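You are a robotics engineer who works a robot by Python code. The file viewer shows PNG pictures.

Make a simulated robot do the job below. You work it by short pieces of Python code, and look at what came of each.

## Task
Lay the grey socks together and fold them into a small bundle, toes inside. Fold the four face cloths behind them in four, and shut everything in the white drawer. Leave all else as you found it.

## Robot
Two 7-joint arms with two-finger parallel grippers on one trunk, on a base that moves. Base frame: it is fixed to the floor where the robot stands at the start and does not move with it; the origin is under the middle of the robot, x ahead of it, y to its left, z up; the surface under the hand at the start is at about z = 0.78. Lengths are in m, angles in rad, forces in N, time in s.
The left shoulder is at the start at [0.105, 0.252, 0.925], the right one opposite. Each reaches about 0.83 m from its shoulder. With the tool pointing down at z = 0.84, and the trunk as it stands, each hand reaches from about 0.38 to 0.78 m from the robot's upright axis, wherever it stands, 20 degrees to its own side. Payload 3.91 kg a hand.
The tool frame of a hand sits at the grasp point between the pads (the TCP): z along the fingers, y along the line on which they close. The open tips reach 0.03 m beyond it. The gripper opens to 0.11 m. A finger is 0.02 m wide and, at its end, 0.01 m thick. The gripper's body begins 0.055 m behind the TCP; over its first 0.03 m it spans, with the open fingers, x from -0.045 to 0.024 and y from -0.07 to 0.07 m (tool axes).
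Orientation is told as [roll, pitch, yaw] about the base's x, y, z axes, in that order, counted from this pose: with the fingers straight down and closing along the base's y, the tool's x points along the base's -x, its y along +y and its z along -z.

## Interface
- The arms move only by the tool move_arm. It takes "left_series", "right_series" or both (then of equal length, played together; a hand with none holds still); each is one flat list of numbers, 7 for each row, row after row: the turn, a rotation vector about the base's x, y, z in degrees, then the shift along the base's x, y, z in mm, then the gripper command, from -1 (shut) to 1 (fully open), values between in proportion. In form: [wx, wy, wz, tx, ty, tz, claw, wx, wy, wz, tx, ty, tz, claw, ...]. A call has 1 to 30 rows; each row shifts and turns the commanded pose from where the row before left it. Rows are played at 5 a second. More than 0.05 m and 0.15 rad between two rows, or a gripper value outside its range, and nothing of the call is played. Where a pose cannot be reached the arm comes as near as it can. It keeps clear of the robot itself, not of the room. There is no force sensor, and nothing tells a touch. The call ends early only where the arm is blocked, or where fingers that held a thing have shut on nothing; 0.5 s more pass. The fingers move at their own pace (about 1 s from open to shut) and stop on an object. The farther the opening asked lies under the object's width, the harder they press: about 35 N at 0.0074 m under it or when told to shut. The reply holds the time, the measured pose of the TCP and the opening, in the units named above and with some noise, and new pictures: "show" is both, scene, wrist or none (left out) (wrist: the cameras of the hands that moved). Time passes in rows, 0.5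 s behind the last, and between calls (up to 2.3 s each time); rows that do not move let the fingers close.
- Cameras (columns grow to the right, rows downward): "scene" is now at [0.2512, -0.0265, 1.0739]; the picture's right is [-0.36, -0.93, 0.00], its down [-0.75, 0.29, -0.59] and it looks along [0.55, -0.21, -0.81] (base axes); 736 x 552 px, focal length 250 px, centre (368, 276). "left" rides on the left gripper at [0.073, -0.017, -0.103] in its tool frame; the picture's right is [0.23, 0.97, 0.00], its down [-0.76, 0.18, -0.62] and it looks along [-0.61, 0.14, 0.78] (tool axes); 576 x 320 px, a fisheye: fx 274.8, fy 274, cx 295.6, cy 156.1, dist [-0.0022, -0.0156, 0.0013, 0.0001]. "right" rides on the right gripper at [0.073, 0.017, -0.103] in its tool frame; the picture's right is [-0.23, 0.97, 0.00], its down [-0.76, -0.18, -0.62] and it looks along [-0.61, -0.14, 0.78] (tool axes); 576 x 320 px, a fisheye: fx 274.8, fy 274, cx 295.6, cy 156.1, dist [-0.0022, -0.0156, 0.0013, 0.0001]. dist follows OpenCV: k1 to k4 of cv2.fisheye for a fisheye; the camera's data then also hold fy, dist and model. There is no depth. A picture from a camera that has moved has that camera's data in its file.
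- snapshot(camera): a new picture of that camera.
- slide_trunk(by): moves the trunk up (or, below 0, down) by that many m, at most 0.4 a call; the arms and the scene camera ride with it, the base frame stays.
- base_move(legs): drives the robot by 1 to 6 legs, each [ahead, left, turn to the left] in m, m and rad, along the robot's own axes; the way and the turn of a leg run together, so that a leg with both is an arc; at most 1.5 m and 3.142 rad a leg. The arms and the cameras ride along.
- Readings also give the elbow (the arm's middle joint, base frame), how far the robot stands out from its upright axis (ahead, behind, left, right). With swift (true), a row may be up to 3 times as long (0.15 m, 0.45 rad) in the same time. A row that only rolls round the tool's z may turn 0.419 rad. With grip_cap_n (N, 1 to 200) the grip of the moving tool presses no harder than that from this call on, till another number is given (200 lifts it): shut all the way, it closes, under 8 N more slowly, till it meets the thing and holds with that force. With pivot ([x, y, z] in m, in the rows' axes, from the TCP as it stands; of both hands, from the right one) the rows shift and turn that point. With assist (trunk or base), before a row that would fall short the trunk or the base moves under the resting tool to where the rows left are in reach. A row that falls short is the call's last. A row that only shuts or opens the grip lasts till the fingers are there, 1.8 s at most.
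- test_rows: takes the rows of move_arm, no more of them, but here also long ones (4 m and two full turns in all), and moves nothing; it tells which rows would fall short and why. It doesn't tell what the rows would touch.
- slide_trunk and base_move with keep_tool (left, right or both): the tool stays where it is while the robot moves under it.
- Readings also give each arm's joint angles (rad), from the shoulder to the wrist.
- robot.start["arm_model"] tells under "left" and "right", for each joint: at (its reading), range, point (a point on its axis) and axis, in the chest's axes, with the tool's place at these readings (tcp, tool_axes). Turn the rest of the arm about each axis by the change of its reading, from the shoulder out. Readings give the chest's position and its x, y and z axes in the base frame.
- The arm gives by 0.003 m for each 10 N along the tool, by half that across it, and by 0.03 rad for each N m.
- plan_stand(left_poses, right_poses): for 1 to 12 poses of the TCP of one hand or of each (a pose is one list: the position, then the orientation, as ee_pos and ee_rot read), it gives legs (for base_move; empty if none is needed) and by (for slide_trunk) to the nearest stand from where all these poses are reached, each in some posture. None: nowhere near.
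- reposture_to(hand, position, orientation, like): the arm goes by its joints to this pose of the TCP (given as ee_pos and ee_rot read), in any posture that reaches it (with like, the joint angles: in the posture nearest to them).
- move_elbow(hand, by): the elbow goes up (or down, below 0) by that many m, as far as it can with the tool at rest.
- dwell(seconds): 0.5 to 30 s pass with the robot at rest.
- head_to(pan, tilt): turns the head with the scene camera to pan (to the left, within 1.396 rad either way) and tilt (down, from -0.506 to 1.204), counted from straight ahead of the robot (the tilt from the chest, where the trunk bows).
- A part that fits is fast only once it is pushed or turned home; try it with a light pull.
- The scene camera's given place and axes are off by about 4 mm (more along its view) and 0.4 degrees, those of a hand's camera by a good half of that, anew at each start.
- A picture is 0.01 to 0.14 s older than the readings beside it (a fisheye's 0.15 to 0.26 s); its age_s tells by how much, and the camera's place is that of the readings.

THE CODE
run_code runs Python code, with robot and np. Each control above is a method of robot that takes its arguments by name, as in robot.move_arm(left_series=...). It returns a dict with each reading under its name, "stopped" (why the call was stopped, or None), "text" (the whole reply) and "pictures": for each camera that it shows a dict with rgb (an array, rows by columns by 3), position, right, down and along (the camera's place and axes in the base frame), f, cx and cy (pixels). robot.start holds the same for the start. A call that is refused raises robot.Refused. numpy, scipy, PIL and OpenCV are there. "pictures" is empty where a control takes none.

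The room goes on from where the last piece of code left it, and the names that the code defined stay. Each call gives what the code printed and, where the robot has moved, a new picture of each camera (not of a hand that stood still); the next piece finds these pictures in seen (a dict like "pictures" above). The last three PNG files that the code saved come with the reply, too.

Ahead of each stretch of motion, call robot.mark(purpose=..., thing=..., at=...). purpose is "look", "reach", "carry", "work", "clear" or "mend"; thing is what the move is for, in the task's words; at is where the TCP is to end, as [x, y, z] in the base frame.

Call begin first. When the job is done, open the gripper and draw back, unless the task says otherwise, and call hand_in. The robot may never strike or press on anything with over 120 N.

Request:
begin()

```text
The code runs in /workdir/runs/start0.
clock: 0.0
left_ee_pos: [0.4974, 0.0509, 0.8424]
left_ee_rot: [0.005, 0.007, 0.003]
left_grip_width: 0.1101
left_joint angles: [2.456, 0.372, -1.478, 1.756, -1.358, 1.702, -1.733]
left_elbow: [0.4199, 0.3451, 0.988]
right_ee_pos: [0.4713, -0.291, 0.8899]
right_ee_rot: [-0.002, 0.005, -0.007]
right_grip_width: 0.1101
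right_joint angles: [2.717, 1.035, -1.635, 1.986, -1.223, 1.777, -2.155]
right_elbow: [0.2821, -0.5229, 1.0089]
trunk travel left (down, up): [-0.186, 0.329]
robot x, y, heading: [-0.0017, 0.0004, -0.004]
stands out: [0.54, 0.32, 0.4, 0.59]
chest position: [0.0899, -0.0, 0.938]
chest axes: [[0.768, 0.0, -0.6404], [0.0, 1.0, 0.0], [0.6404, 0.0, 0.768]]
head pan, tilt: [-0.365, 0.935]
at 0 s; pictures: scene, right, left
```

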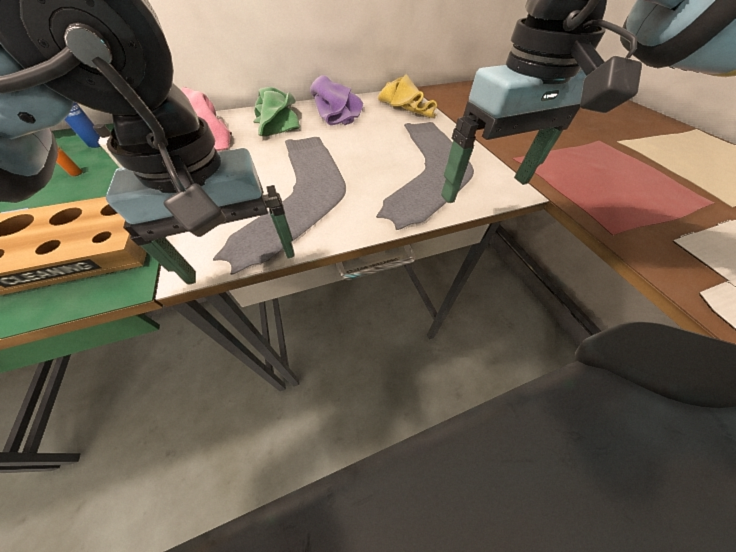

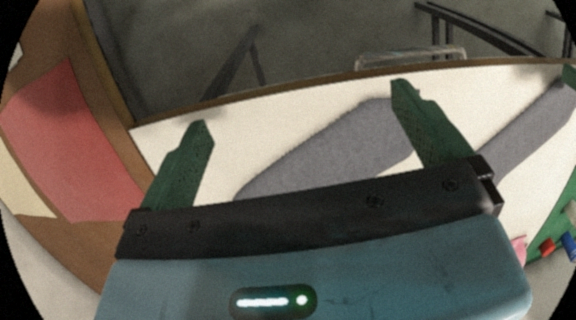

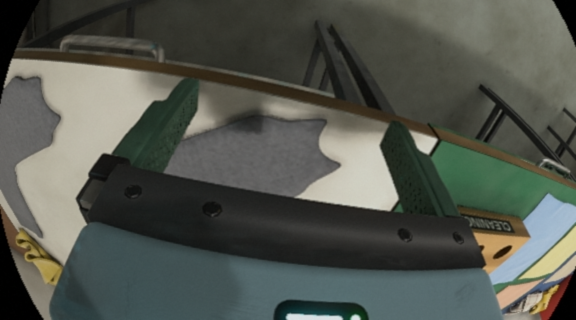

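```python
import numpy as np, cv2
from PIL import Image
s=robot.start
for k,v in s.items():
    if k not in('pictures',): print(k, v)
for k,p in s['pictures'].items():
    print(k,{a:b for a,b in p.items() if a!='rgb'})
im=s['pictures']['scene']['rgb']
Image.fromarray(im).resize((1472*1,1104),Image.LANCZOS).save('scene_big.png')
Image.fromarray(im[50:320,140:580]).resize((1760,1080),Image.LANCZOS).save('crop.png')
print([a for a in dir(robot) if not a.startswith('_')])
```

```text
stopped None
text clock: 0.0
left_ee_pos: [0.4974, 0.0509, 0.8424]
left_ee_rot: [0.005, 0.007, 0.003]
left_grip_width: 0.1101
left_joint angles: [2.456, 0.372, -1.478, 1.756, -1.358, 1.702, -1.733]
left_elbow: [0.4199, 0.3451, 0.988]
right_ee_pos: [0.4713, -0.291, 0.8899]
right_ee_rot: [-0.002, 0.005, -0.007]
right_grip_width: 0.1101
right_joint angles: [2.717, 1.035, -1.635, 1.986, -1.223, 1.777, -2.155]
right_elbow: [0.2821, -0.5229, 1.0089]
trunk travel left (down, up): [-0.186, 0.329]
robot x, y, heading: [-0.0017, 0.0004, -0.004]
stands out: [0.54, 0.32, 0.4, 0.59]
chest position: [0.0899, -0.0, 0.938]
chest axes: [[0.768, 0.0, -0.6404], [0.0, 1.0, 0.0], [0.6404, 0.0, 0.768]]
head pan, tilt: [-0.365, 0.935]
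clock 0.0
left_ee_pos [0.4974, 0.0509, 0.8424]
left_ee_rot [0.005, 0.007, 0.003]
left_grip_width 0.1101
left_joint angles [2.456, 0.372, -1.478, 1.756, -1.358, 1.702, -1.733]
left_elbow [0.4199, 0.3451, 0.988]
right_ee_pos [0.4713, -0.291, 0.8899]
right_ee_rot [-0.002, 0.005, -0.007]
right_grip_width 0.1101
right_joint angles [2.717, 1.035, -1.635, 1.986, -1.223, 1.777, -2.155]
right_elbow [0.2821, -0.5229, 1.0089]
trunk travel left (down, up) [-0.186, 0.329]
robot x, y, heading [-0.0017, 0.0004, -0.004]
stands out [0.54, 0.32, 0.4, 0.59]
chest position [0.0899, -0.0, 0.938]
chest axes [[0.768, 0.0, -0.6404], [0.0, 1.0, 0.0], [0.6404, 0.0, 0.768]]
head pan, tilt [-0.365, 0.935]
arm_model {'left': {'at': [2.45603, 0.37141, -1.47864, 1.75493, -1.35874, 1.701, -1.73241], 'range': [[-1.15192, 2.96706], [-0.40143, 2.56563], [-2.56563, 2.56563], [0.03491, 2.51327], [-2.86234, 2.86234], [-2.00713, 2.00713], [-3.00197, 3.00197]], 'point': [[0.02, 0.182, 0.0], [0.02, 0.252, 0.0], [0.0789, 0.2882, 0.072], [0.2211, 0.345, 0.2502], [0.2439, 0.2544, 0.293], [0.2537, 0.0499, 0.3348], [0.2886, 0.0502, 0.2923]], 'axis': [[0.0, -1.0, 0.0], [-0.774, 0.0, 0.6332], [-0.59, -0.3629, -0.7212], [0.7919, -0.0858, -0.6046], [-0.0469, 0.9786, -0.2002], [0.7619, 0.1647, 0.6264], [-0.6344, -0.005, 0.773]], 'slides': [False, False, False, False, False, False, False], 'tcp': [0.3743, 0.0509, 0.1879], 'tool_axes': [[-0.773, -0.0038, -0.6344], [-0.0061, 1.0, 0.0014], [0.6344, 0.005, -0.773]]}, 'right': {'at': [2.71713, 1.03515, -1.6352, 1.98653, -1.22295, 1.77605, -2.15478], 'range': [[-1.15192, 2.96706], [-0.40143, 2.56563], [-2.56563, 2.56563], [0.03491, 2.51327], [-2.86234, 2.86234], [-2.00713, 2.00713], [-3.00197, 3.00197]], 'point': [[0.02, -0.182, 0.0], [0.02, -0.252, 0.0], [0.041, -0.3379, 0.0464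], [0.1023, -0.5229, 0.1774], [0.1418, -0.4604, 0.2488], [0.2028, -0.2905, 0.354], [0.2378, -0.2907, 0.3116]], 'axis': [[0.0, -1.0, 0.0], [0.9113, 0.0, -0.4118], [0.2101, -0.86, 0.4651], [-0.8866, 0.0329, 0.4614], [0.2921, 0.8132, 0.5034], [-0.6394, 0.5575, -0.5295], [0.6368, -0.002, -0.771]], 'slides': [False, False, False, False, False, False, False], 'tcp': [0.3238, -0.2909, 0.2075], 'tool_axes': [[-0.771, 0.0074, -0.6368], [0.007, 1.0, 0.0032], [0.6368, -0.002, -0.771]]}}
scene {'position': array([ 0.2512, -0.0265,  1.0739]), 'right': array([-0.3565, -0.9343,  0.    ]), 'down': array([-0.7524,  0.2871, -0.5928]), 'along': array([ 0.5539, -0.2113, -0.8053]), 'f': 250.4, 'cx': 368.0, 'cy': 276.0, 'age_s': 0.017}
right {'position': array([ 0.3995, -0.2731,  0.9927]), 'right': array([ 0.2335,  0.9723, -0.0014]), 'down': array([ 0.7619, -0.182 ,  0.6216]), 'along': array([ 0.6042, -0.1463, -0.7834]), 'f': 274.8, 'cx': 295.6, 'cy': 156.1, 'fy': 274.0, 'dist': array([-0.0022, -0.0156,  0.0013,  0.0001]), 'model': 'fisheye', 'age_s': 0.191}
left {'position': array([0.4254, 0.0325, 0.9451]), 'right': array([-0.2317,  0.9728,  0.0071]), 'down': array([0.7642, 0.1775, 0.6201]), 'along': array([ 0.6019,  0.1491, -0.7845]), 'f': 274.8, 'cx': 295.6, 'cy': 156.1, 'fy': 274.0, 'dist': array([-0.0022, -0.0156,  0.0013,  0.0001]), 'model': 'fisheye', 'age_s': 0.187}
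['Refused', 'start']
at 0 s; pictures: scene_big.png, crop.png
```

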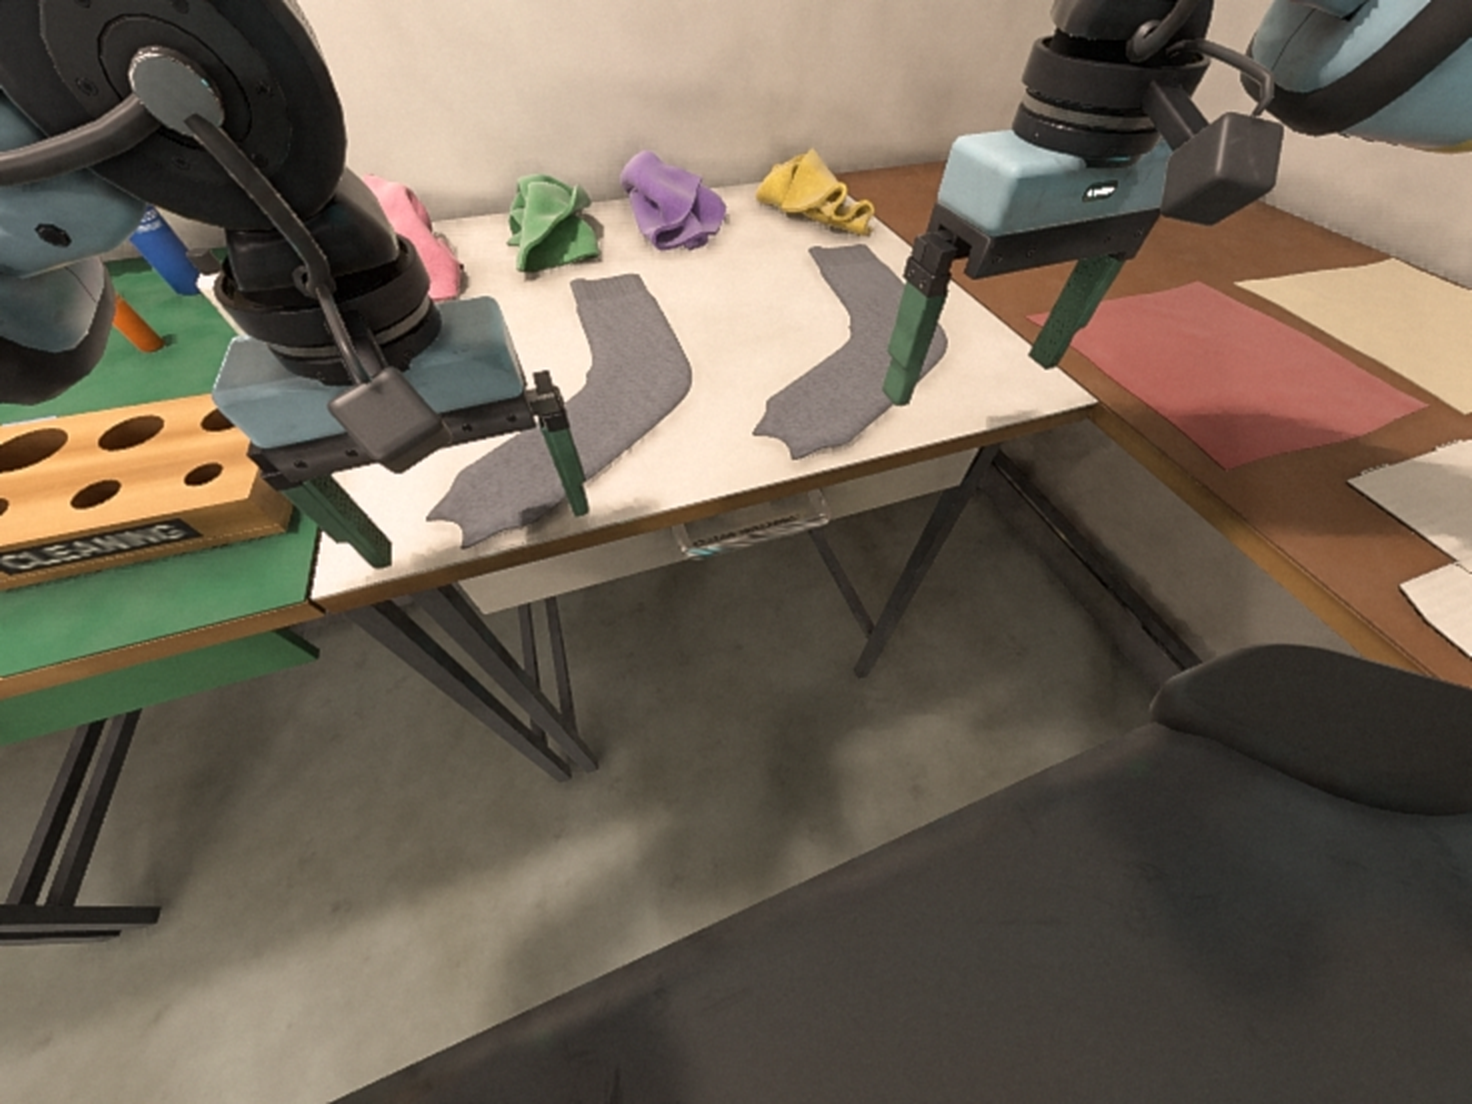

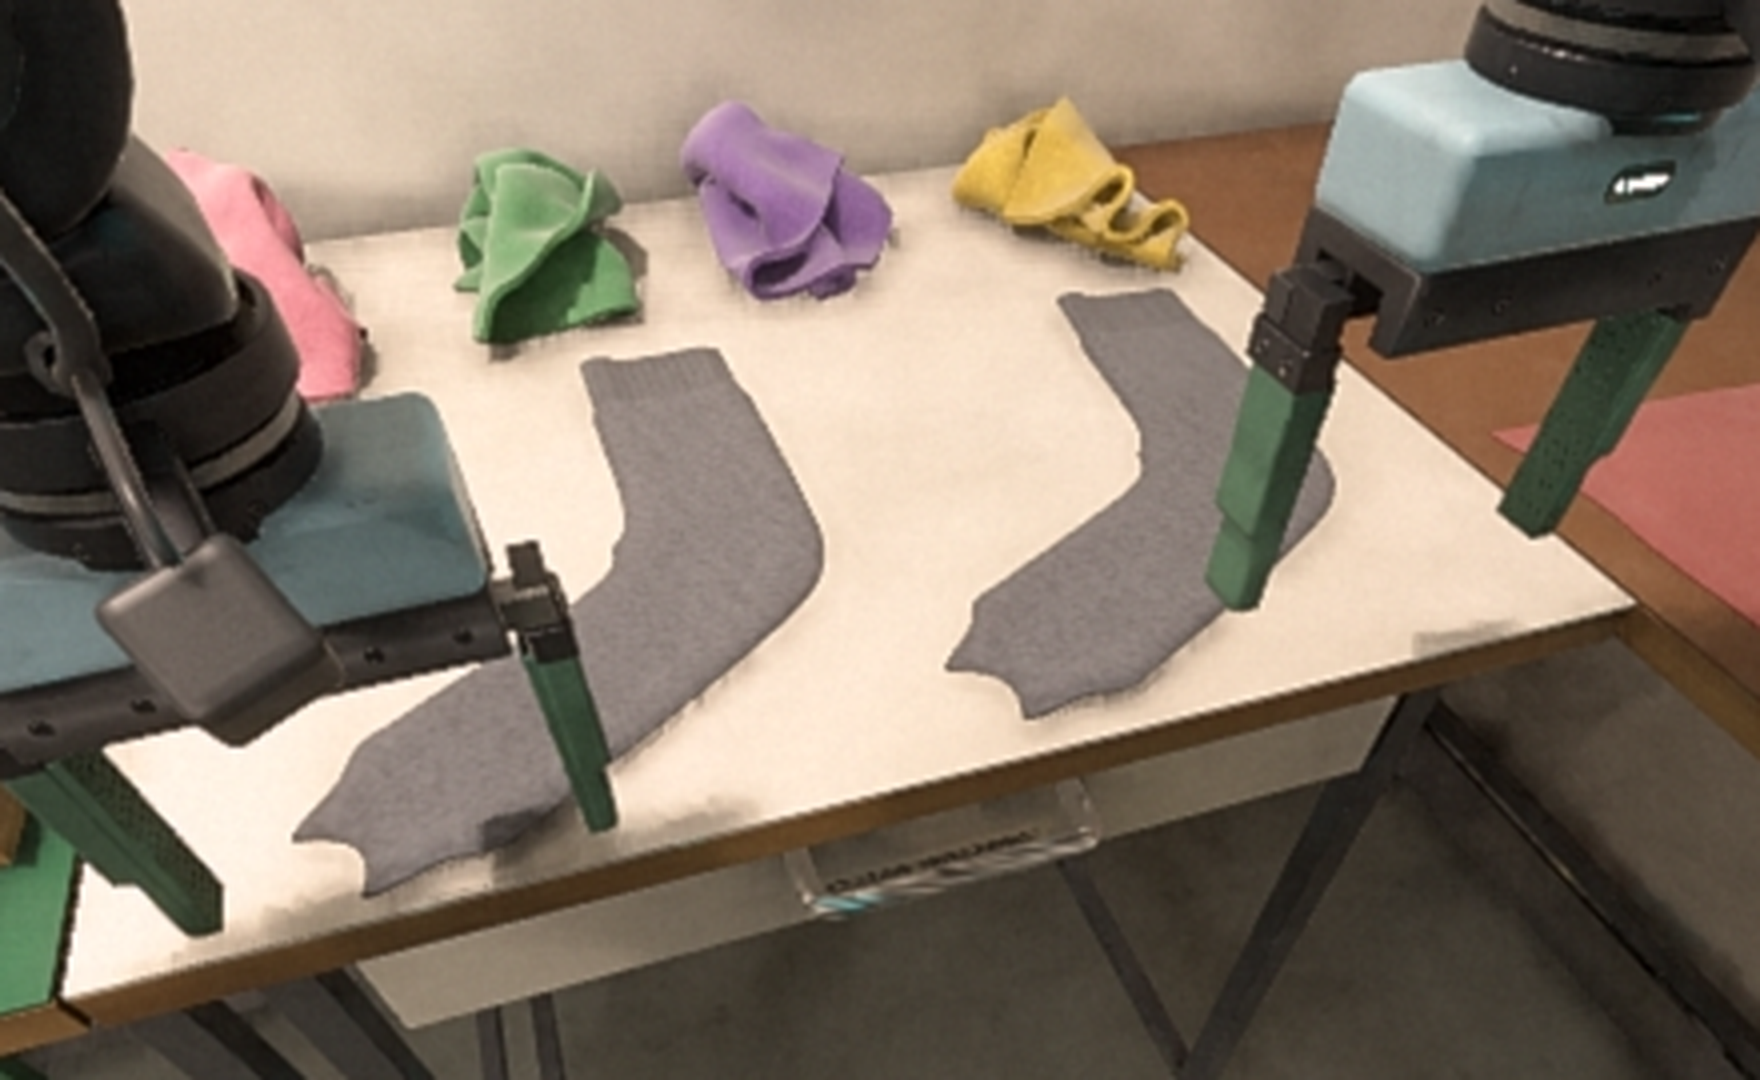

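```python
from PIL import ImageDraw
from scipy.spatial.transform import Rotation as Rot
def proj(p,P):
    P=np.asarray(P,float); d=P-p['position']
    x=d@p['right']; y=d@p['down']; z=d@p['along']
    if p.get('model')=='fisheye':
        r=np.hypot(x,y); th=np.arctan2(r,z); k=p['dist']
        td=th*(1+k[0]*th**2+k[1]*th**4+k[2]*th**6+k[3]*th**8)
        s=td/np.maximum(r,1e-9)
        return np.stack([p['cx']+p['f']*x*s,p['cy']+p['fy']*y*s],-1)
    z=np.where(z>1e-3,z,1e-3)
    return np.stack([p['cx']+p['f']*x/z,p['cy']+p['f']*y/z],-1)
def ray(p,u,v):
    if p.get('model')=='fisheye':
        a=(u-p['cx'])/p['f']; b=(v-p['cy'])/p['fy']; td=np.hypot(a,b); k=p['dist']; th=td
        for _ in range(20): th=td/(1+k[0]*th**2+k[1]*th**4+k[2]*th**6+k[3]*th**8)
        s=np.sin(th)/max(td,1e-9)
        d=a*s*p['right']+b*s*p['down']+np.cos(th)*p['along']
    else:
        d=(u-p['cx'])/p['f']*p['right']+(v-p['cy'])/p['f']*p['down']+p['along']
    return d/np.linalg.norm(d)
def hit(p,u,v,z=0.78):
    d=ray(p,u,v); return p['position']+d*(z-p['position'][2])/d[2]
def tri(obs):
    A=np.zeros((3,3));b=np.zeros(3)
    for p,u,v in obs:
        d=ray(p,u,v);M=np.eye(3)-np.outer(d,d);A+=M;b+=M@p['position']
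    X=np.linalg.solve(A,b)
    return X,[np.round(proj(p,X)-[u,v],1) for p,u,v in obs]
def top(p,name=None,xr=(0.40,0.95),yr=(-0.55,0.2),z=0.78,res=0.0006,grid=0.05,marks=()):
    xs=np.arange(xr[1],xr[0],-res); ys=np.arange(yr[1],yr[0],-res)
    X,Y=np.meshgrid(xs,ys,indexing='ij'); P=np.stack([X,Y,np.full_like(X,z)],-1)
    uv=proj(p,P).astype(np.float32)
    o=cv2.remap(p['rgb'],uv[...,0],uv[...,1],cv2.INTER_CUBIC)
    if name is None: return o
    im=Image.fromarray(o); d=ImageDraw.Draw(im,'RGBA')
    for x in np.arange(np.ceil(xr[0]/grid)*grid,xr[1],grid):
        r=(xr[1]-x)/res; d.line([(0,r),(im.width,r)],fill=(0,120,255,70)); d.text((2,r),'%.2f'%x,fill=(0,0,255,255))
    for y in np.arange(np.ceil(yr[0]/grid)*grid,yr[1],grid):
        c=(yr[1]-y)/res; d.line([(c,0),(c,im.height)],fill=(0,120,255,70)); d.text((c+2,2),'%.2f'%y,fill=(0,0,255,255))
    for m in marks:
        c=(yr[1]-m[1])/res; r=(xr[1]-m[0])/res; d.ellipse([c-4,r-4,c+4,r+4],outline=(255,0,0,255))
    im.save(name); return o
def crop(p,box,name,k=4):
    a=p['rgb'][box[1]:box[3],box[0]:box[2]]
    im=Image.fromarray(a).resize((a.shape[1]*k,a.shape[0]*k),Image.LANCZOS); d=ImageDraw.Draw(im,'RGBA')
    st=20
    for u in range((box[0]//st+1)*st,box[2],st):
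        c=(u-box[0]+.5)*k; d.line([(c,0),(c,8)],fill=(255,0,0,255)); d.text((c+2,8),str(u),fill=(255,0,0,255))
    for v in range((box[1]//st+1)*st,box[3],st):
        r=(v-box[1]+.5)*k; d.line([(0,r),(8,r)],fill=(255,0,0,255)); d.text((10,r-4),str(v),fill=(255,0,0,255))
    im.save(name)
P0=s['pictures']
top(P0['scene'],'t_scene.png',xr=(0.35,1.0),yr=(-0.6,0.25))
top(P0['left'],'t_left.png',xr=(0.35,1.0),yr=(-0.6,0.25))
top(P0['right'],'t_right.png',xr=(0.35,1.0),yr=(-0.6,0.25))
```

```text
at 0 s; pictures: t_scene.png, t_left.png, t_right.png
```

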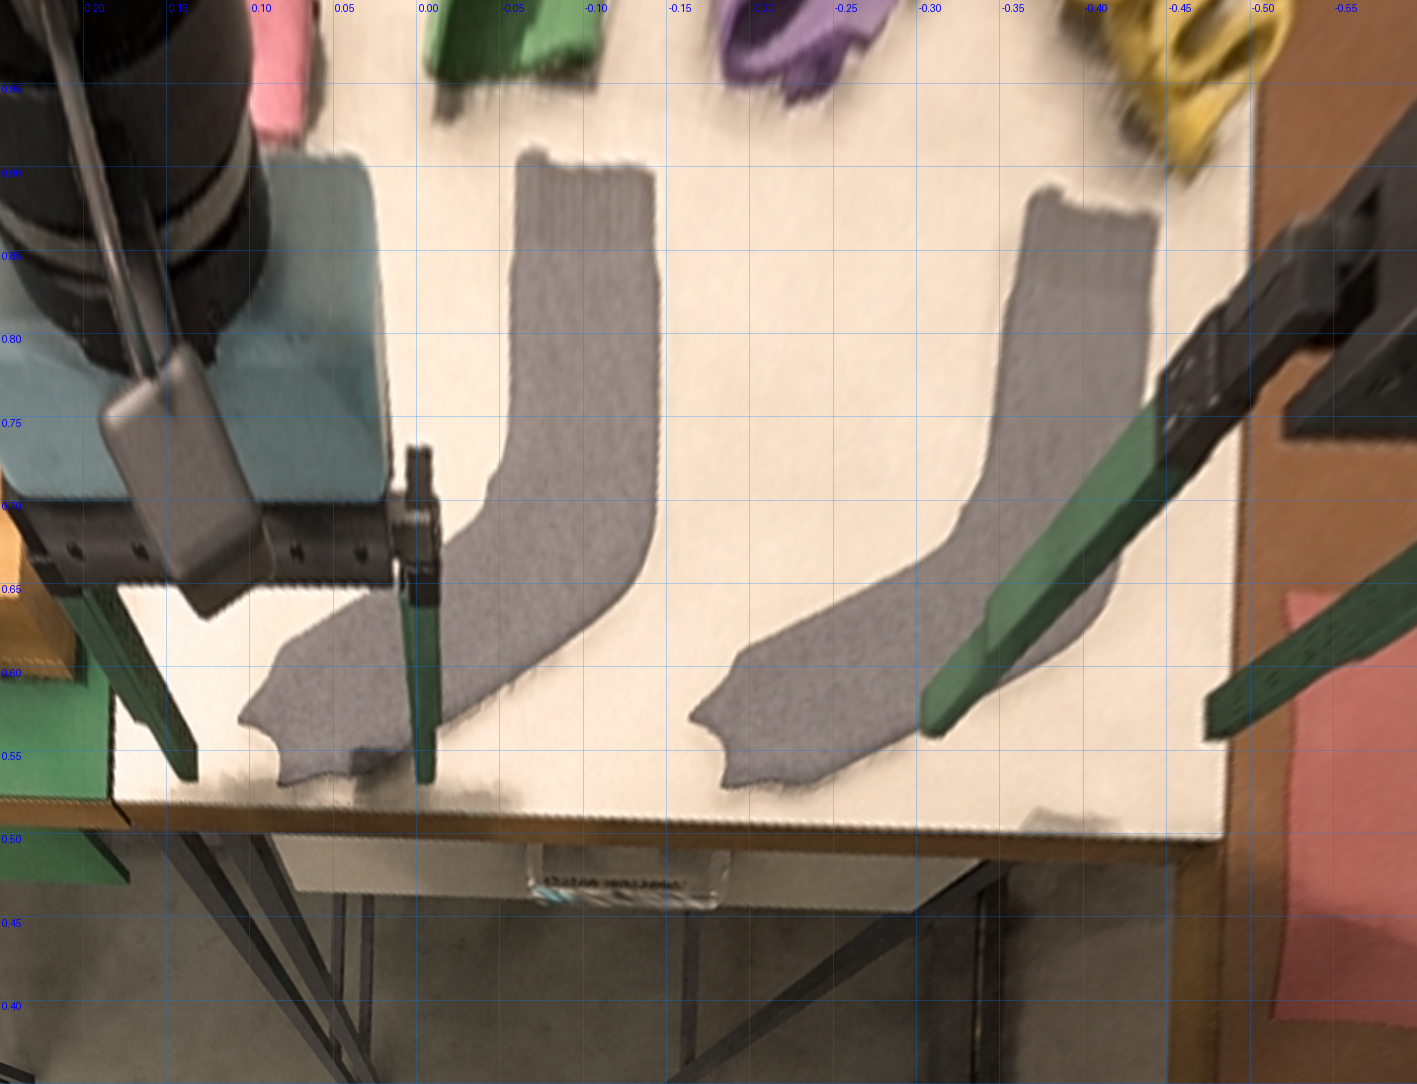

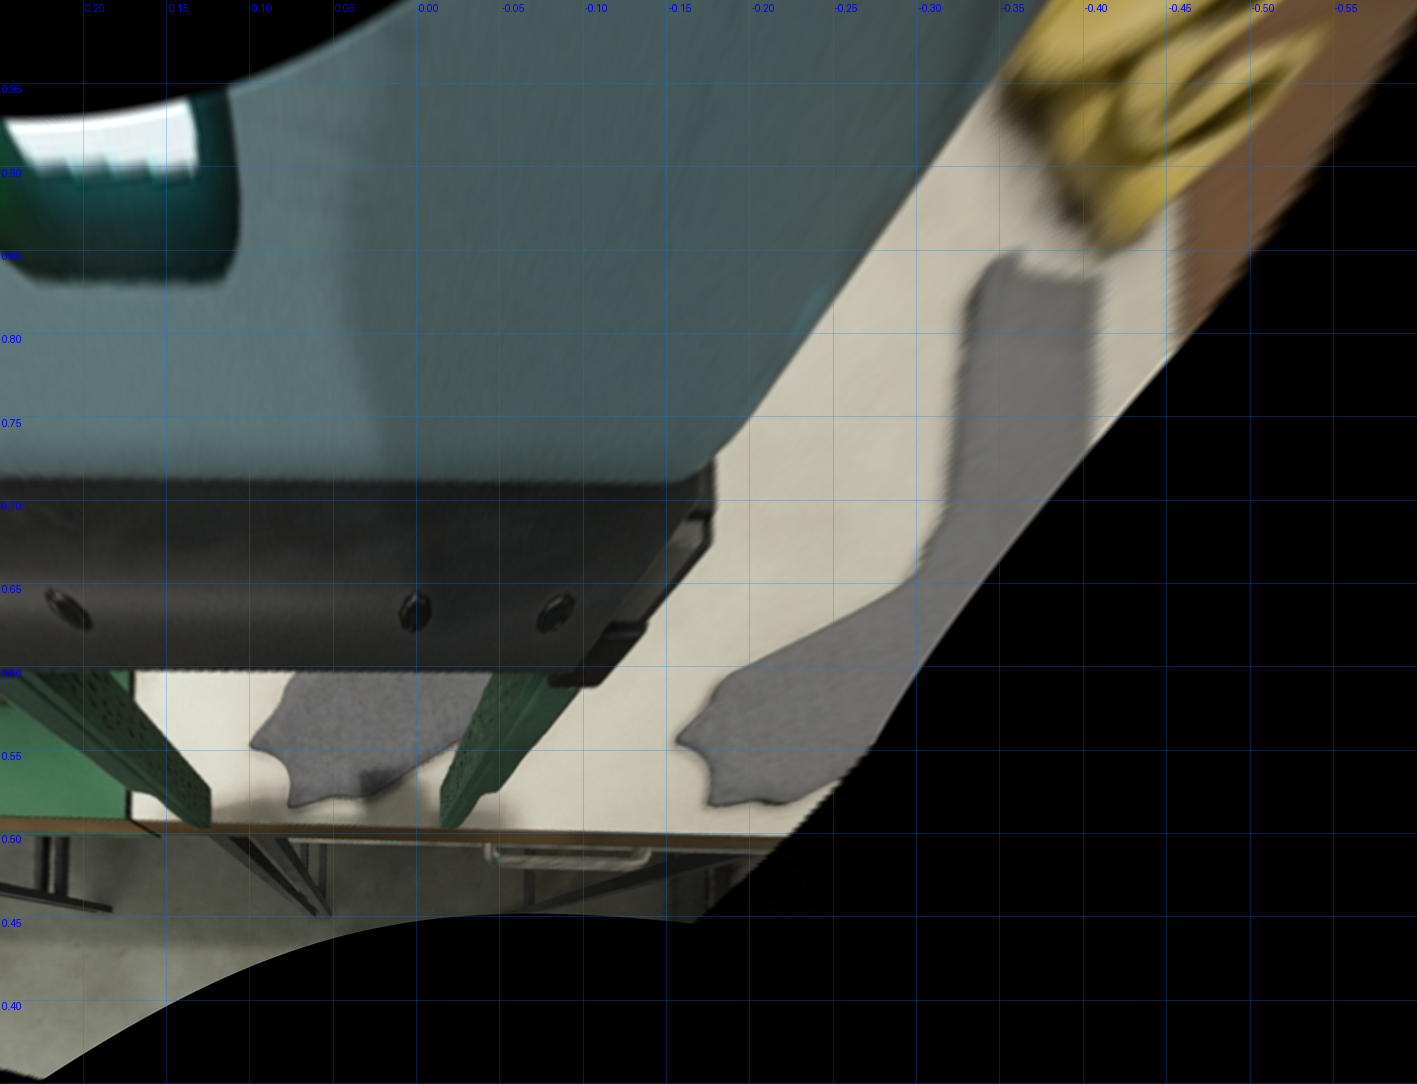

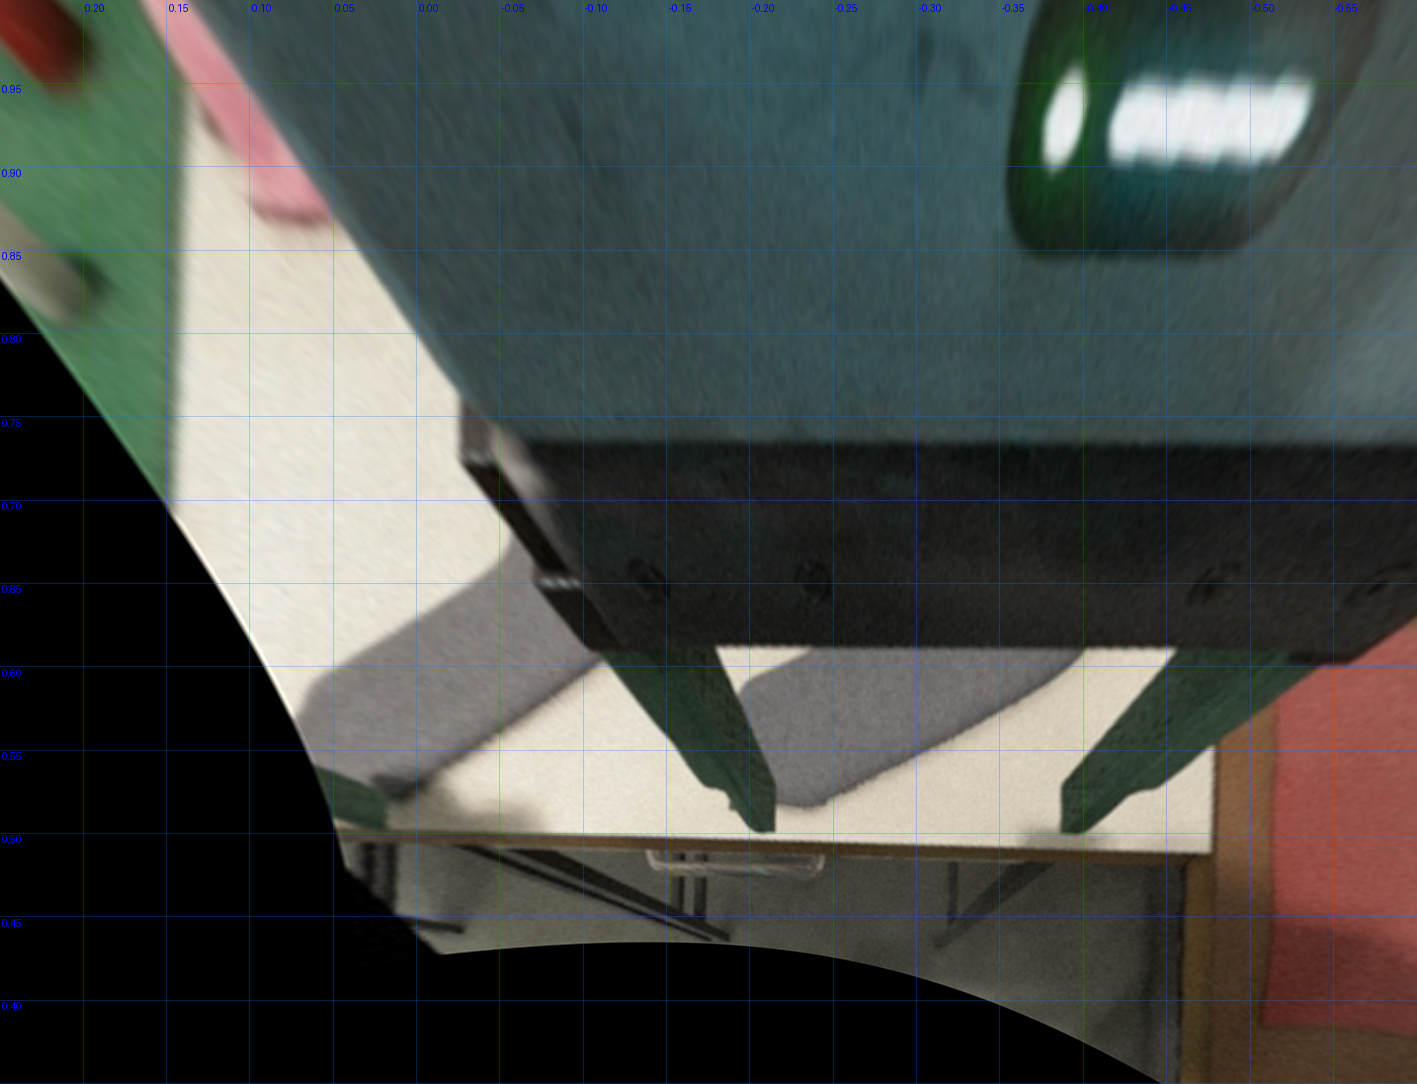

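```python
crop(P0['scene'],(150,190,330,310),'a.png',8)
crop(P0['scene'],(360,110,570,290),'b.png',7)
for L,R in [([[0.56,0.05,0.80,0,0,0]],[[0.86,-0.39,0.80,0,0,0]]),([[0.98,0.08,0.82,0,0,0]],[[0.98,-0.42,0.82,0,0,0]]),([[0.56,0.0,0.8,0,0,0],[1.0,0.08,0.82,0,0,0]],[[0.56,-0.3,0.8,0,0,0],[1.0,-0.42,0.82,0,0,0]])]:
    r=robot.plan_stand(left_poses=L,right_poses=R); print(r)
```

```text
{'stopped': None, 'text': 'legs: [[0.225, 0.0, 0.0], [0.0, 0.0, 0.262]]\nby: 0.0', 'legs': [[0.225, 0.0, 0.0], [0.0, 0.0, 0.262]], 'by': 0.0, 'pictures': {}}
{'stopped': None, 'text': 'legs: [[0.45, -0.15, 0.0]]\nby: 0.2', 'legs': [[0.45, -0.15, 0.0]], 'by': 0.2, 'pictures': {}}
{'stopped': None, 'text': 'legs: None\nby: None', 'legs': None, 'by': None, 'pictures': {}}
at 0 s; pictures: scene, a.png, b.png
```

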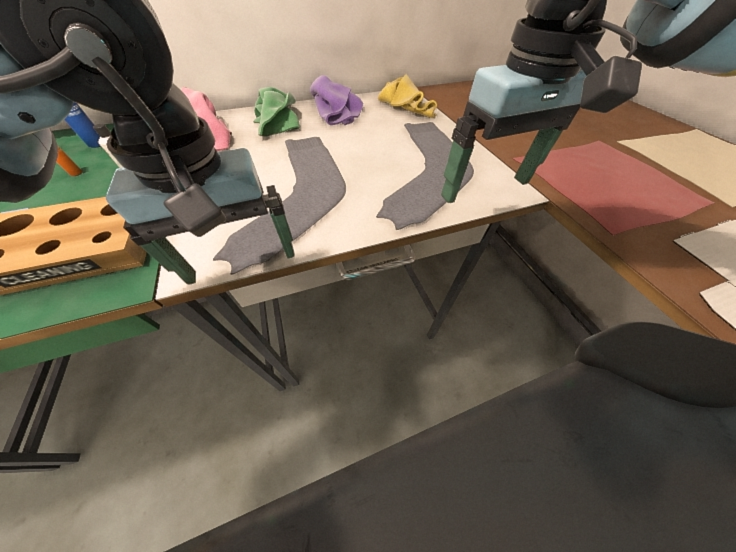

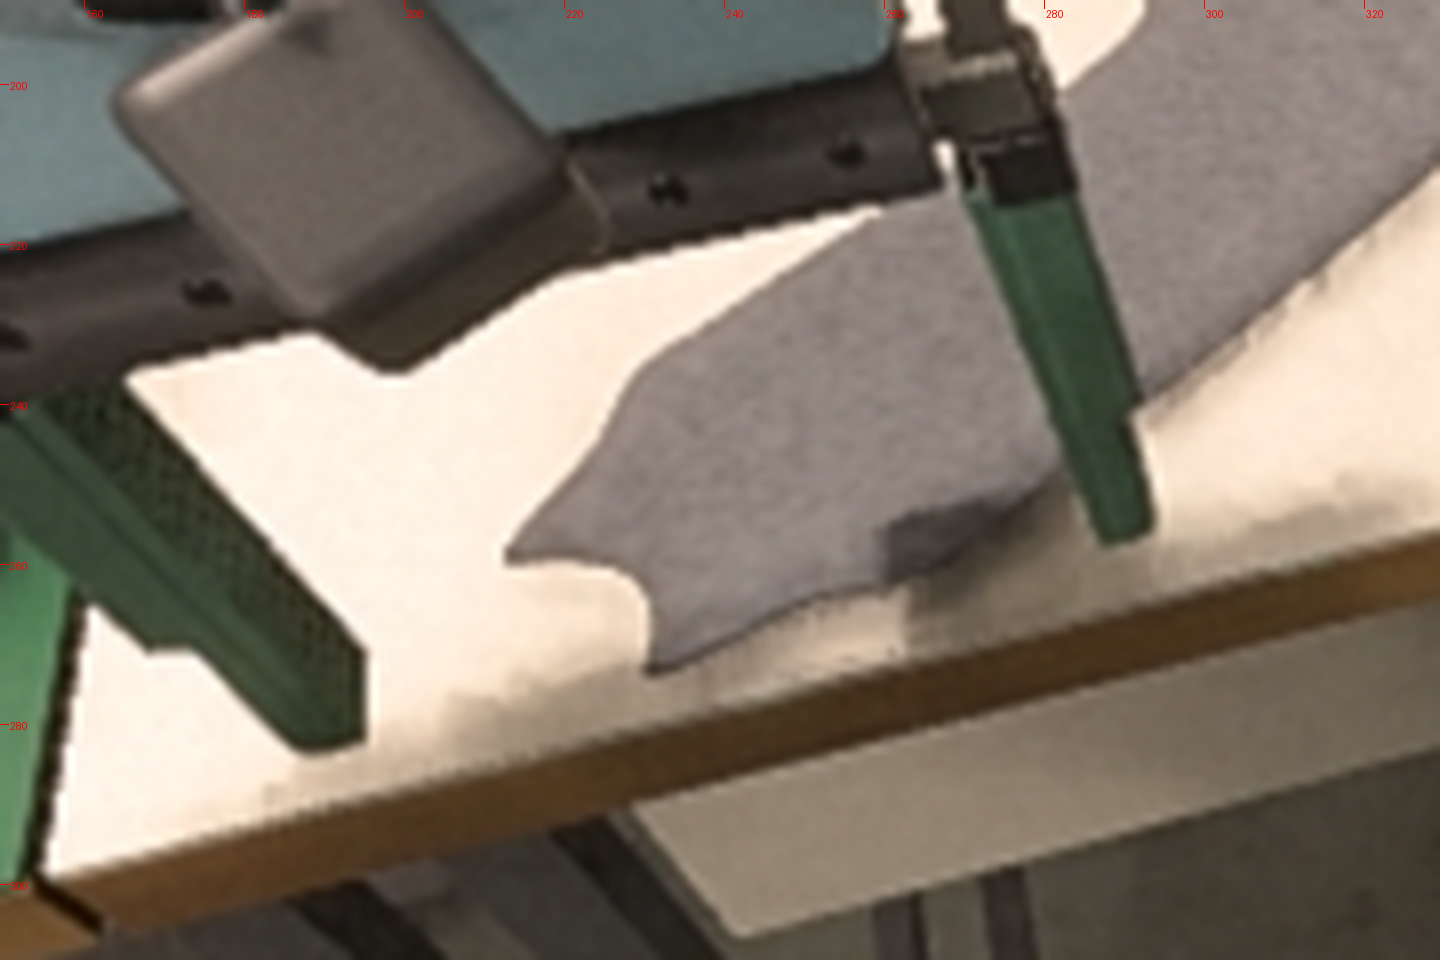

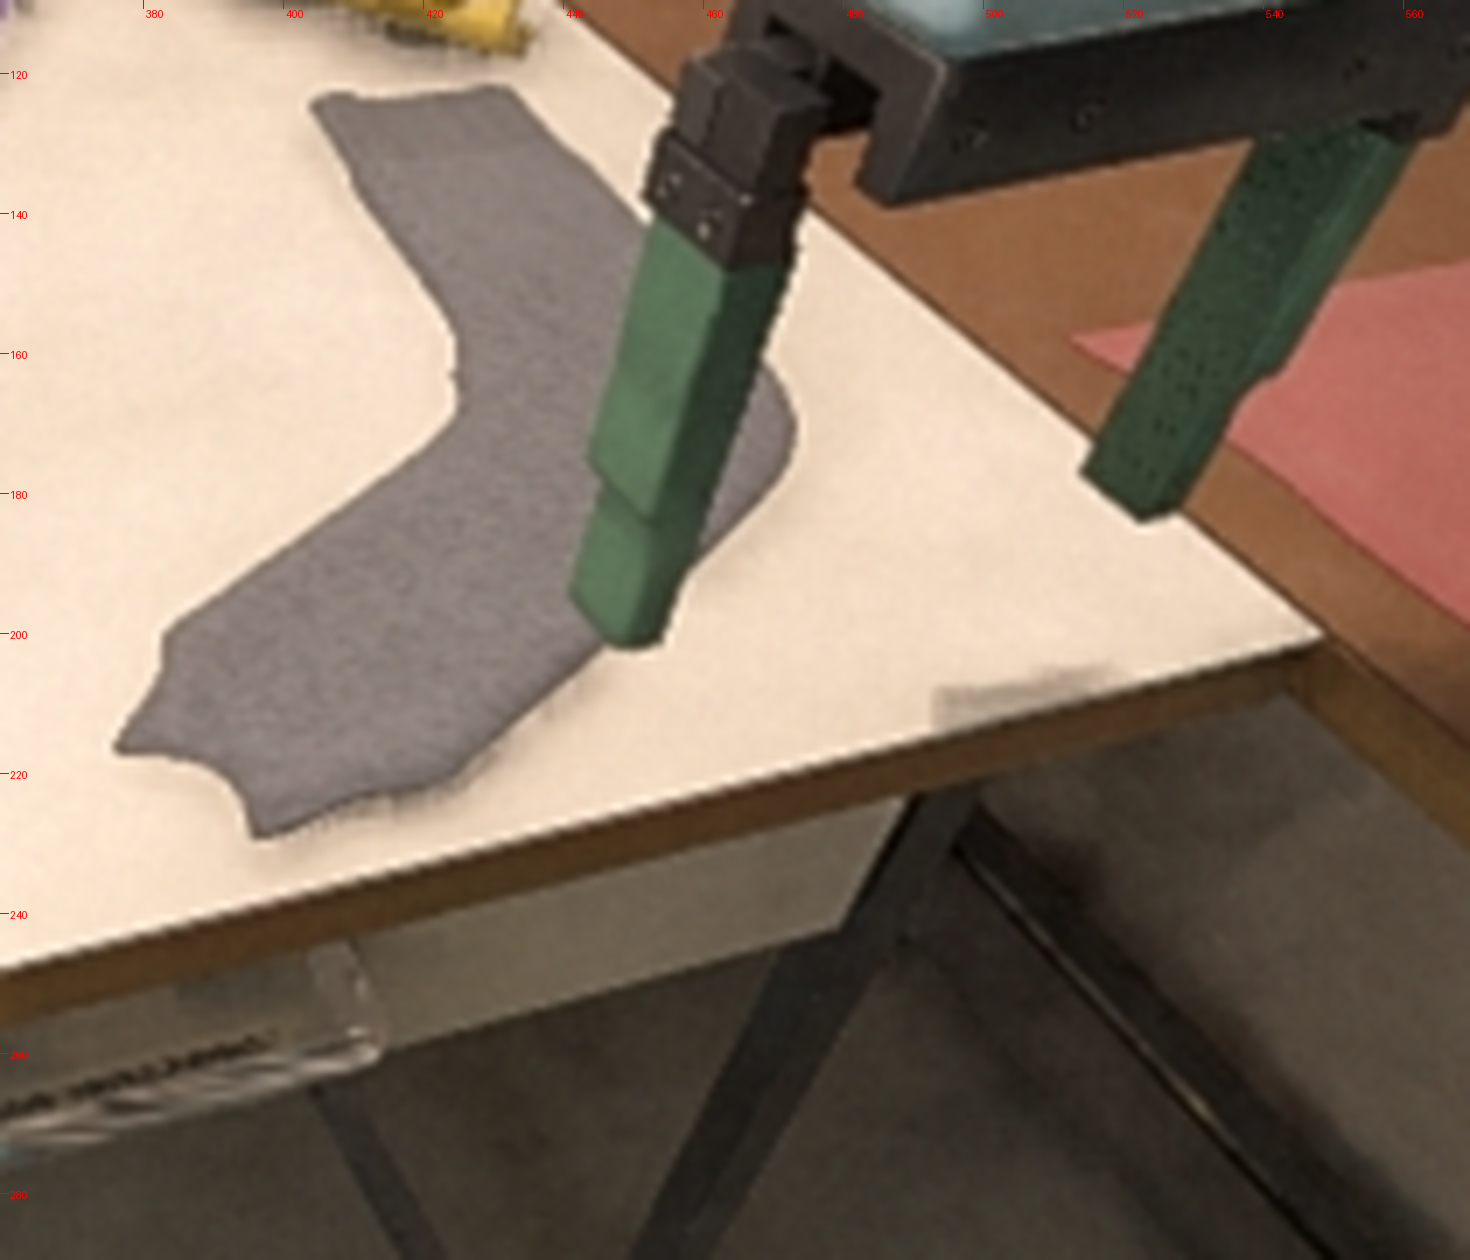

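```python
R0=np.diag([-1.,1,-1])
def Rtool(rpy): return Rot.from_euler('xyz',rpy).as_matrix()@R0
def tipc(st,h):
    p=np.array(st[h+'_ee_pos']);R=Rtool(st[h+'_ee_rot']);w=st[h+'_grip_width']/2
    return {(sx,sy):p+R@np.array([0.01*sx,sy*w,0.03]) for sx in(-1,1) for sy in(-1,1)}
for h in('left','right'):
    for k,v in tipc(s,h).items(): print(h,k,v.round(4),proj(P0['scene'],v).round(1),proj(P0[h],v).round(1))
crop(P0['left'],(0,20,300,200),'a.png',5)
crop(P0['left'],(276,60,576,240),'b.png',5)
crop(P0['right'],(100,20,576,200),'c.png',3)
```

```text
left (-1, -1) [ 0.5074 -0.004   0.8121] [287.1 253.7] [198.3 110. ]
left (-1, 1) [0.507  0.1061 0.8126] [201.8 276.4] [379.5 145.3]
left (1, -1) [ 0.4874 -0.004   0.8122] [289.8 264. ] [200.1  78.2]
left (1, 1) [0.487  0.1061 0.8127] [201.6 288.4] [392.6 118.5]
right (-1, -1) [ 0.4808 -0.3462  0.86  ] [515.9 182.1] [211.4 144.3]
right (-1, 1) [ 0.4815 -0.2361  0.8597] [450.7 198.5] [392.7 109.1]
right (1, -1) [ 0.4608 -0.346   0.8601] [525.5 189.7] [198.4 117.5]
right (1, 1) [ 0.4615 -0.2359  0.8598] [458.7 207.2] [391.   77.3]
at 0 s; pictures: a.png, b.png, c.png
```

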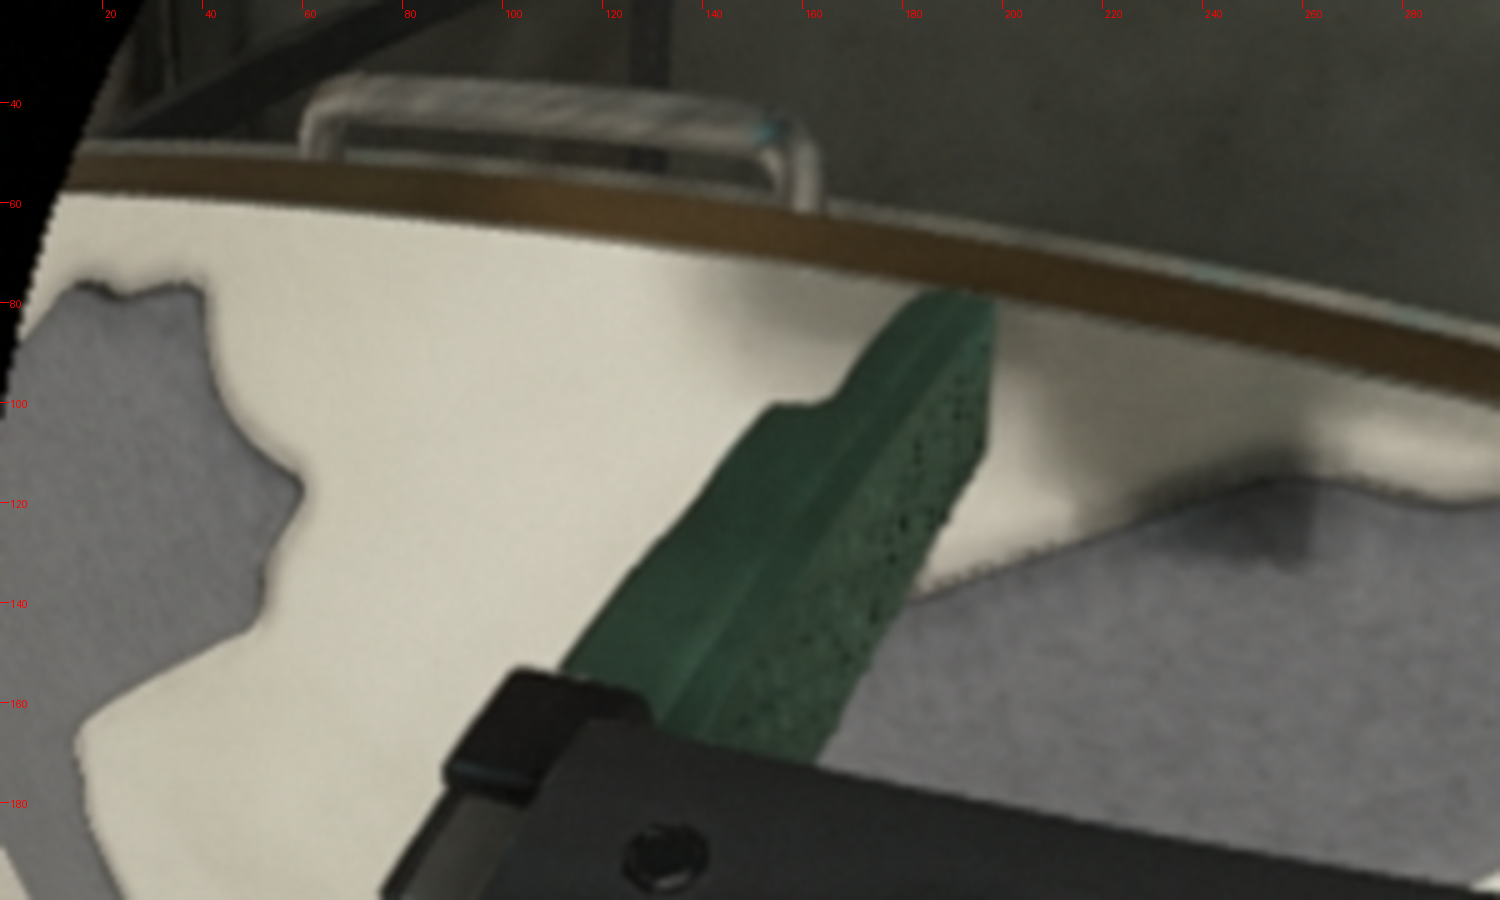

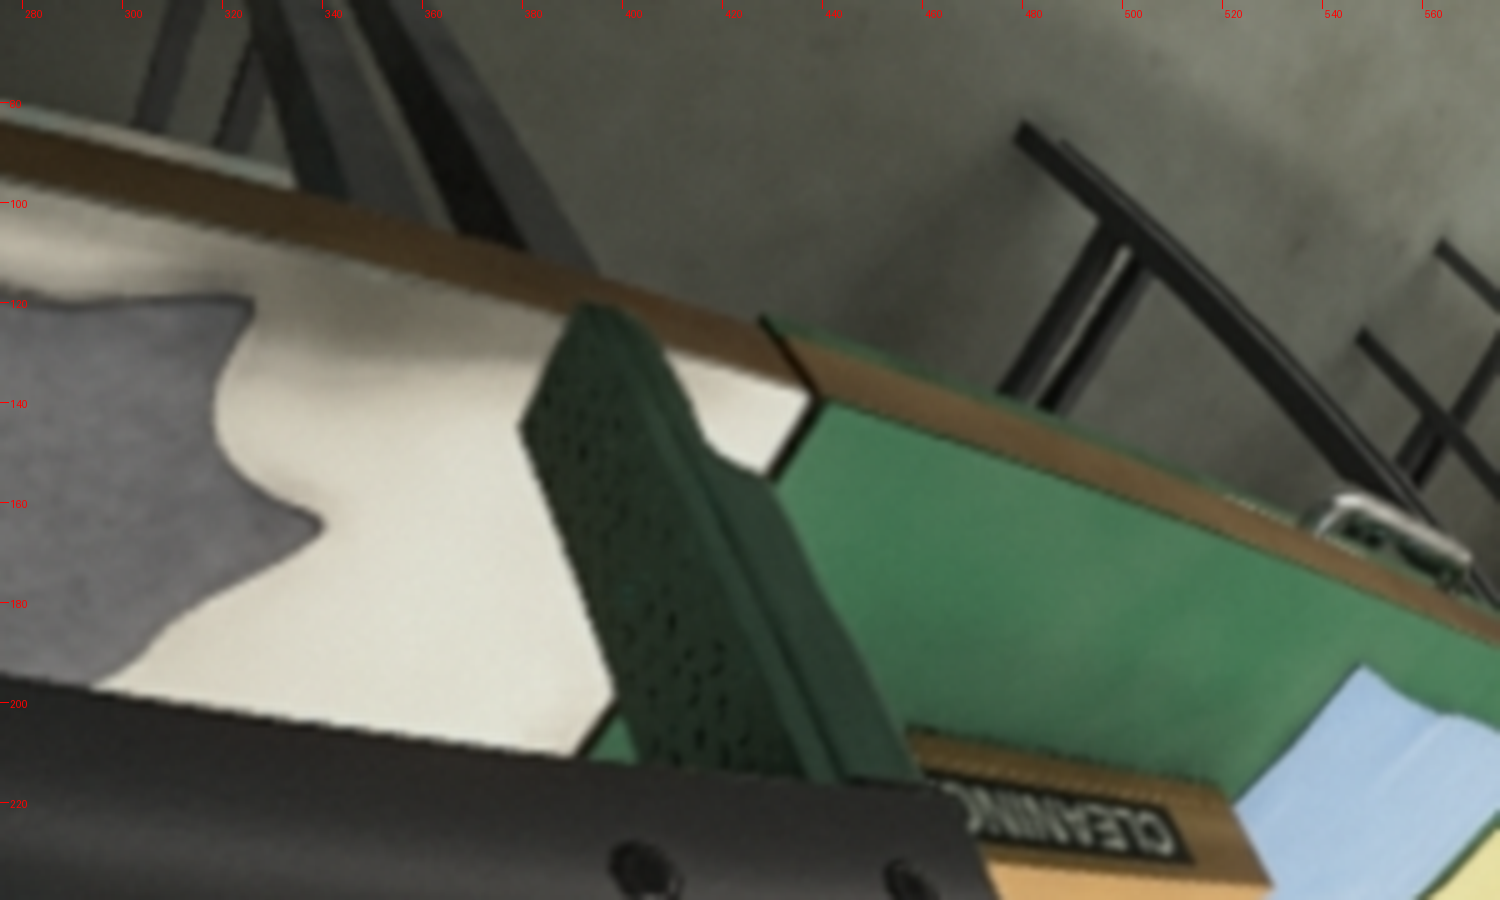

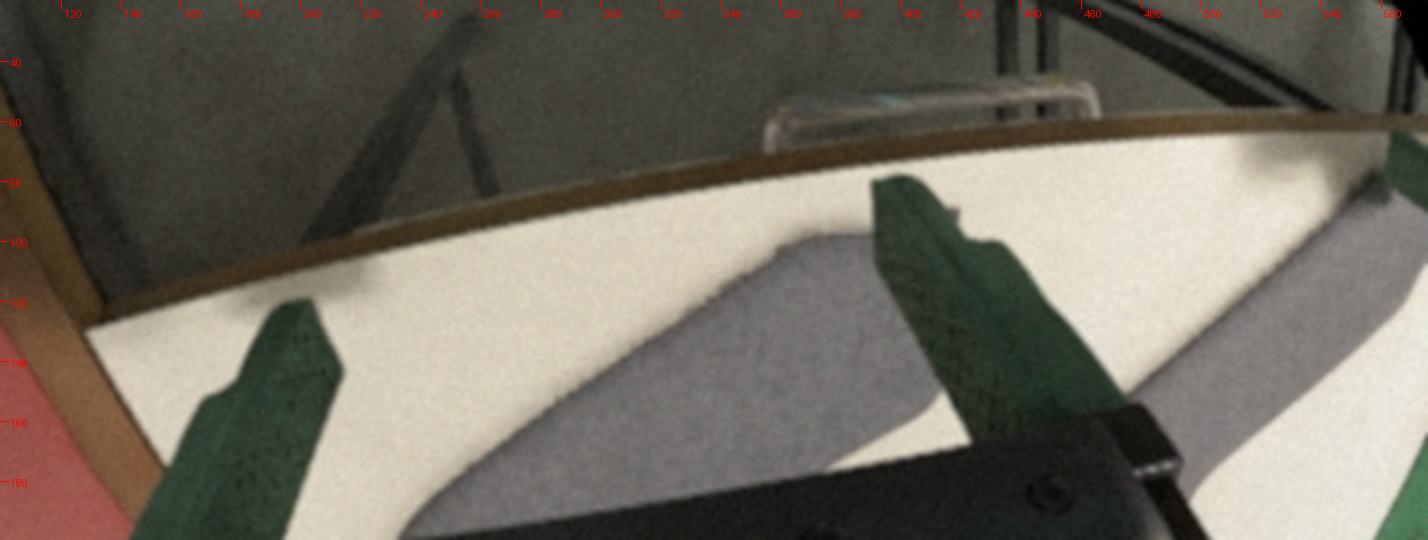

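```python
from scipy.optimize import least_squares
def corr(p,c):
    q=dict(p); A=np.stack([p['right'],p['down'],p['along']],1)
    A2=A@Rot.from_rotvec(c[3:6]).as_matrix()
    q['position']=p['position']+A@c[:3]; q['right'],q['down'],q['along']=A2.T
    return q
tl=tipc(s,'left');tr=tipc(s,'right')
known=[(tl[(-1,1)],(194.7,270.5)),(tl[(1,1)],(194.5,281.8)),(tl[(1,-1)],(286.5,257.5)),(tr[(-1,-1)],(514,177)),(tr[(1,-1)],(522.7,184.3)),(tr[(1,1)],(454.3,201.5))]
pairs=[((212.8,258.8),'left',(340,164.5)),((230.5,273.3),'left',(326,119.5)),((155.3,298.8),'left',(438,139)),((376,216.5),'left',(60.5,117.5)),((396,229),'left',(40,76.5)),((396,229),'right',(419,89)),((548.5,200),'right',(128.5,129.5))]
def res(x):
    q=corr(P0['scene'],x[:6]); r=[]
    for P,uv in known: r+=list((proj(q,P+ (x[7:10] if P[1]>-0.1 else x[10:13]))-uv)/0.7)
    for uv,h,w in pairs:
        pp=dict(P0[h]); pp['position']=pp['position']+(x[7:10] if h=='left' else x[10:13])
        r+=list((proj(q,hit(pp,*w,z=x[6]))-uv)/1.0)
    r+=list(x[:3]/[0.004,0.004,0.006])+list(x[3:6]/0.007)+list(x[7:13]/0.002)
    return np.array(r)
o=least_squares(res,np.r_[np.zeros(6),0.78,np.zeros(6)]);print(o.x.round(4));print(o.fun.round(1))
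print(np.sqrt(np.diag(np.linalg.inv(o.jac.T@o.jac))).round(4))
CS=o.x[:6]; ZT=o.x[6]
AM=s['arm_model']
def fk(h,q,full=False):
    m=AM[h];R=np.eye(3);t=np.zeros(3);pts=[];axs=[]
    for i in range(7):
        a=np.array(m['axis'][i]);p=np.array(m['point'][i]);pts.append(R@p+t);axs.append(R@a)
        Ri=Rot.from_rotvec(a/np.linalg.norm(a)*(q[i]-m['at'][i])).as_matrix()
        t=t+R@(p-Ri@p);R=R@Ri
    P=R@np.array(m['tcp'])+t;T=R@np.array(m['tool_axes']).T
    return (P,T,np.array(pts),np.array(axs)) if full else (P,T)
def chest(st): return np.array(st['chest position']),np.array(st['chest axes']).T
c,C=chest(s);P,T,pts,axs=fk('left',s['left_joint angles'],True);print(c+C@P,C@T,(c+pts@C.T).round(3))
```

```text
[ 4.500e-03  3.400e-03  6.800e-03 -9.100e-03  9.000e-04 -4.500e-03
  7.772e-01 -7.000e-04 -2.100e-03  1.900e-03  1.300e-03  3.000e-03
 -8.000e-04]
[ 0.7 -1.2  0.4  0.1 -1.   0.1 -0.5 -0.8  0.8 -0.1  0.6  0.1  0.   0.8
  0.5  1.  -0.7  0.  -0.8 -0.1 -0.3  0.5  0.9  0.8 -1.1  0.3  1.1  0.8
  1.1 -1.3  0.1 -0.6 -0.3 -1.   1.   0.7  1.5 -0.4]
[0.002  0.0021 0.0021 0.0052 0.0037 0.0031 0.0021 0.0016 0.0016 0.0015
 0.0016 0.0017 0.0015]
[0.49734306 0.05114396 0.84276479] [[-0.99993292 -0.00252364 -0.00840048]
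 [-0.00254174  1.00000191  0.00541006]
 [ 0.00840578  0.00538336 -0.99992684]] [[0.105 0.182 0.925]
 [0.105 0.252 0.925]
 [0.197 0.288 0.943]
 [0.42  0.345 0.989]
 [0.465 0.255 1.007]
 [0.499 0.05  1.033]
 [0.498 0.05  0.978]]
at 0 s; pictures: none, as the robot has not moved
```

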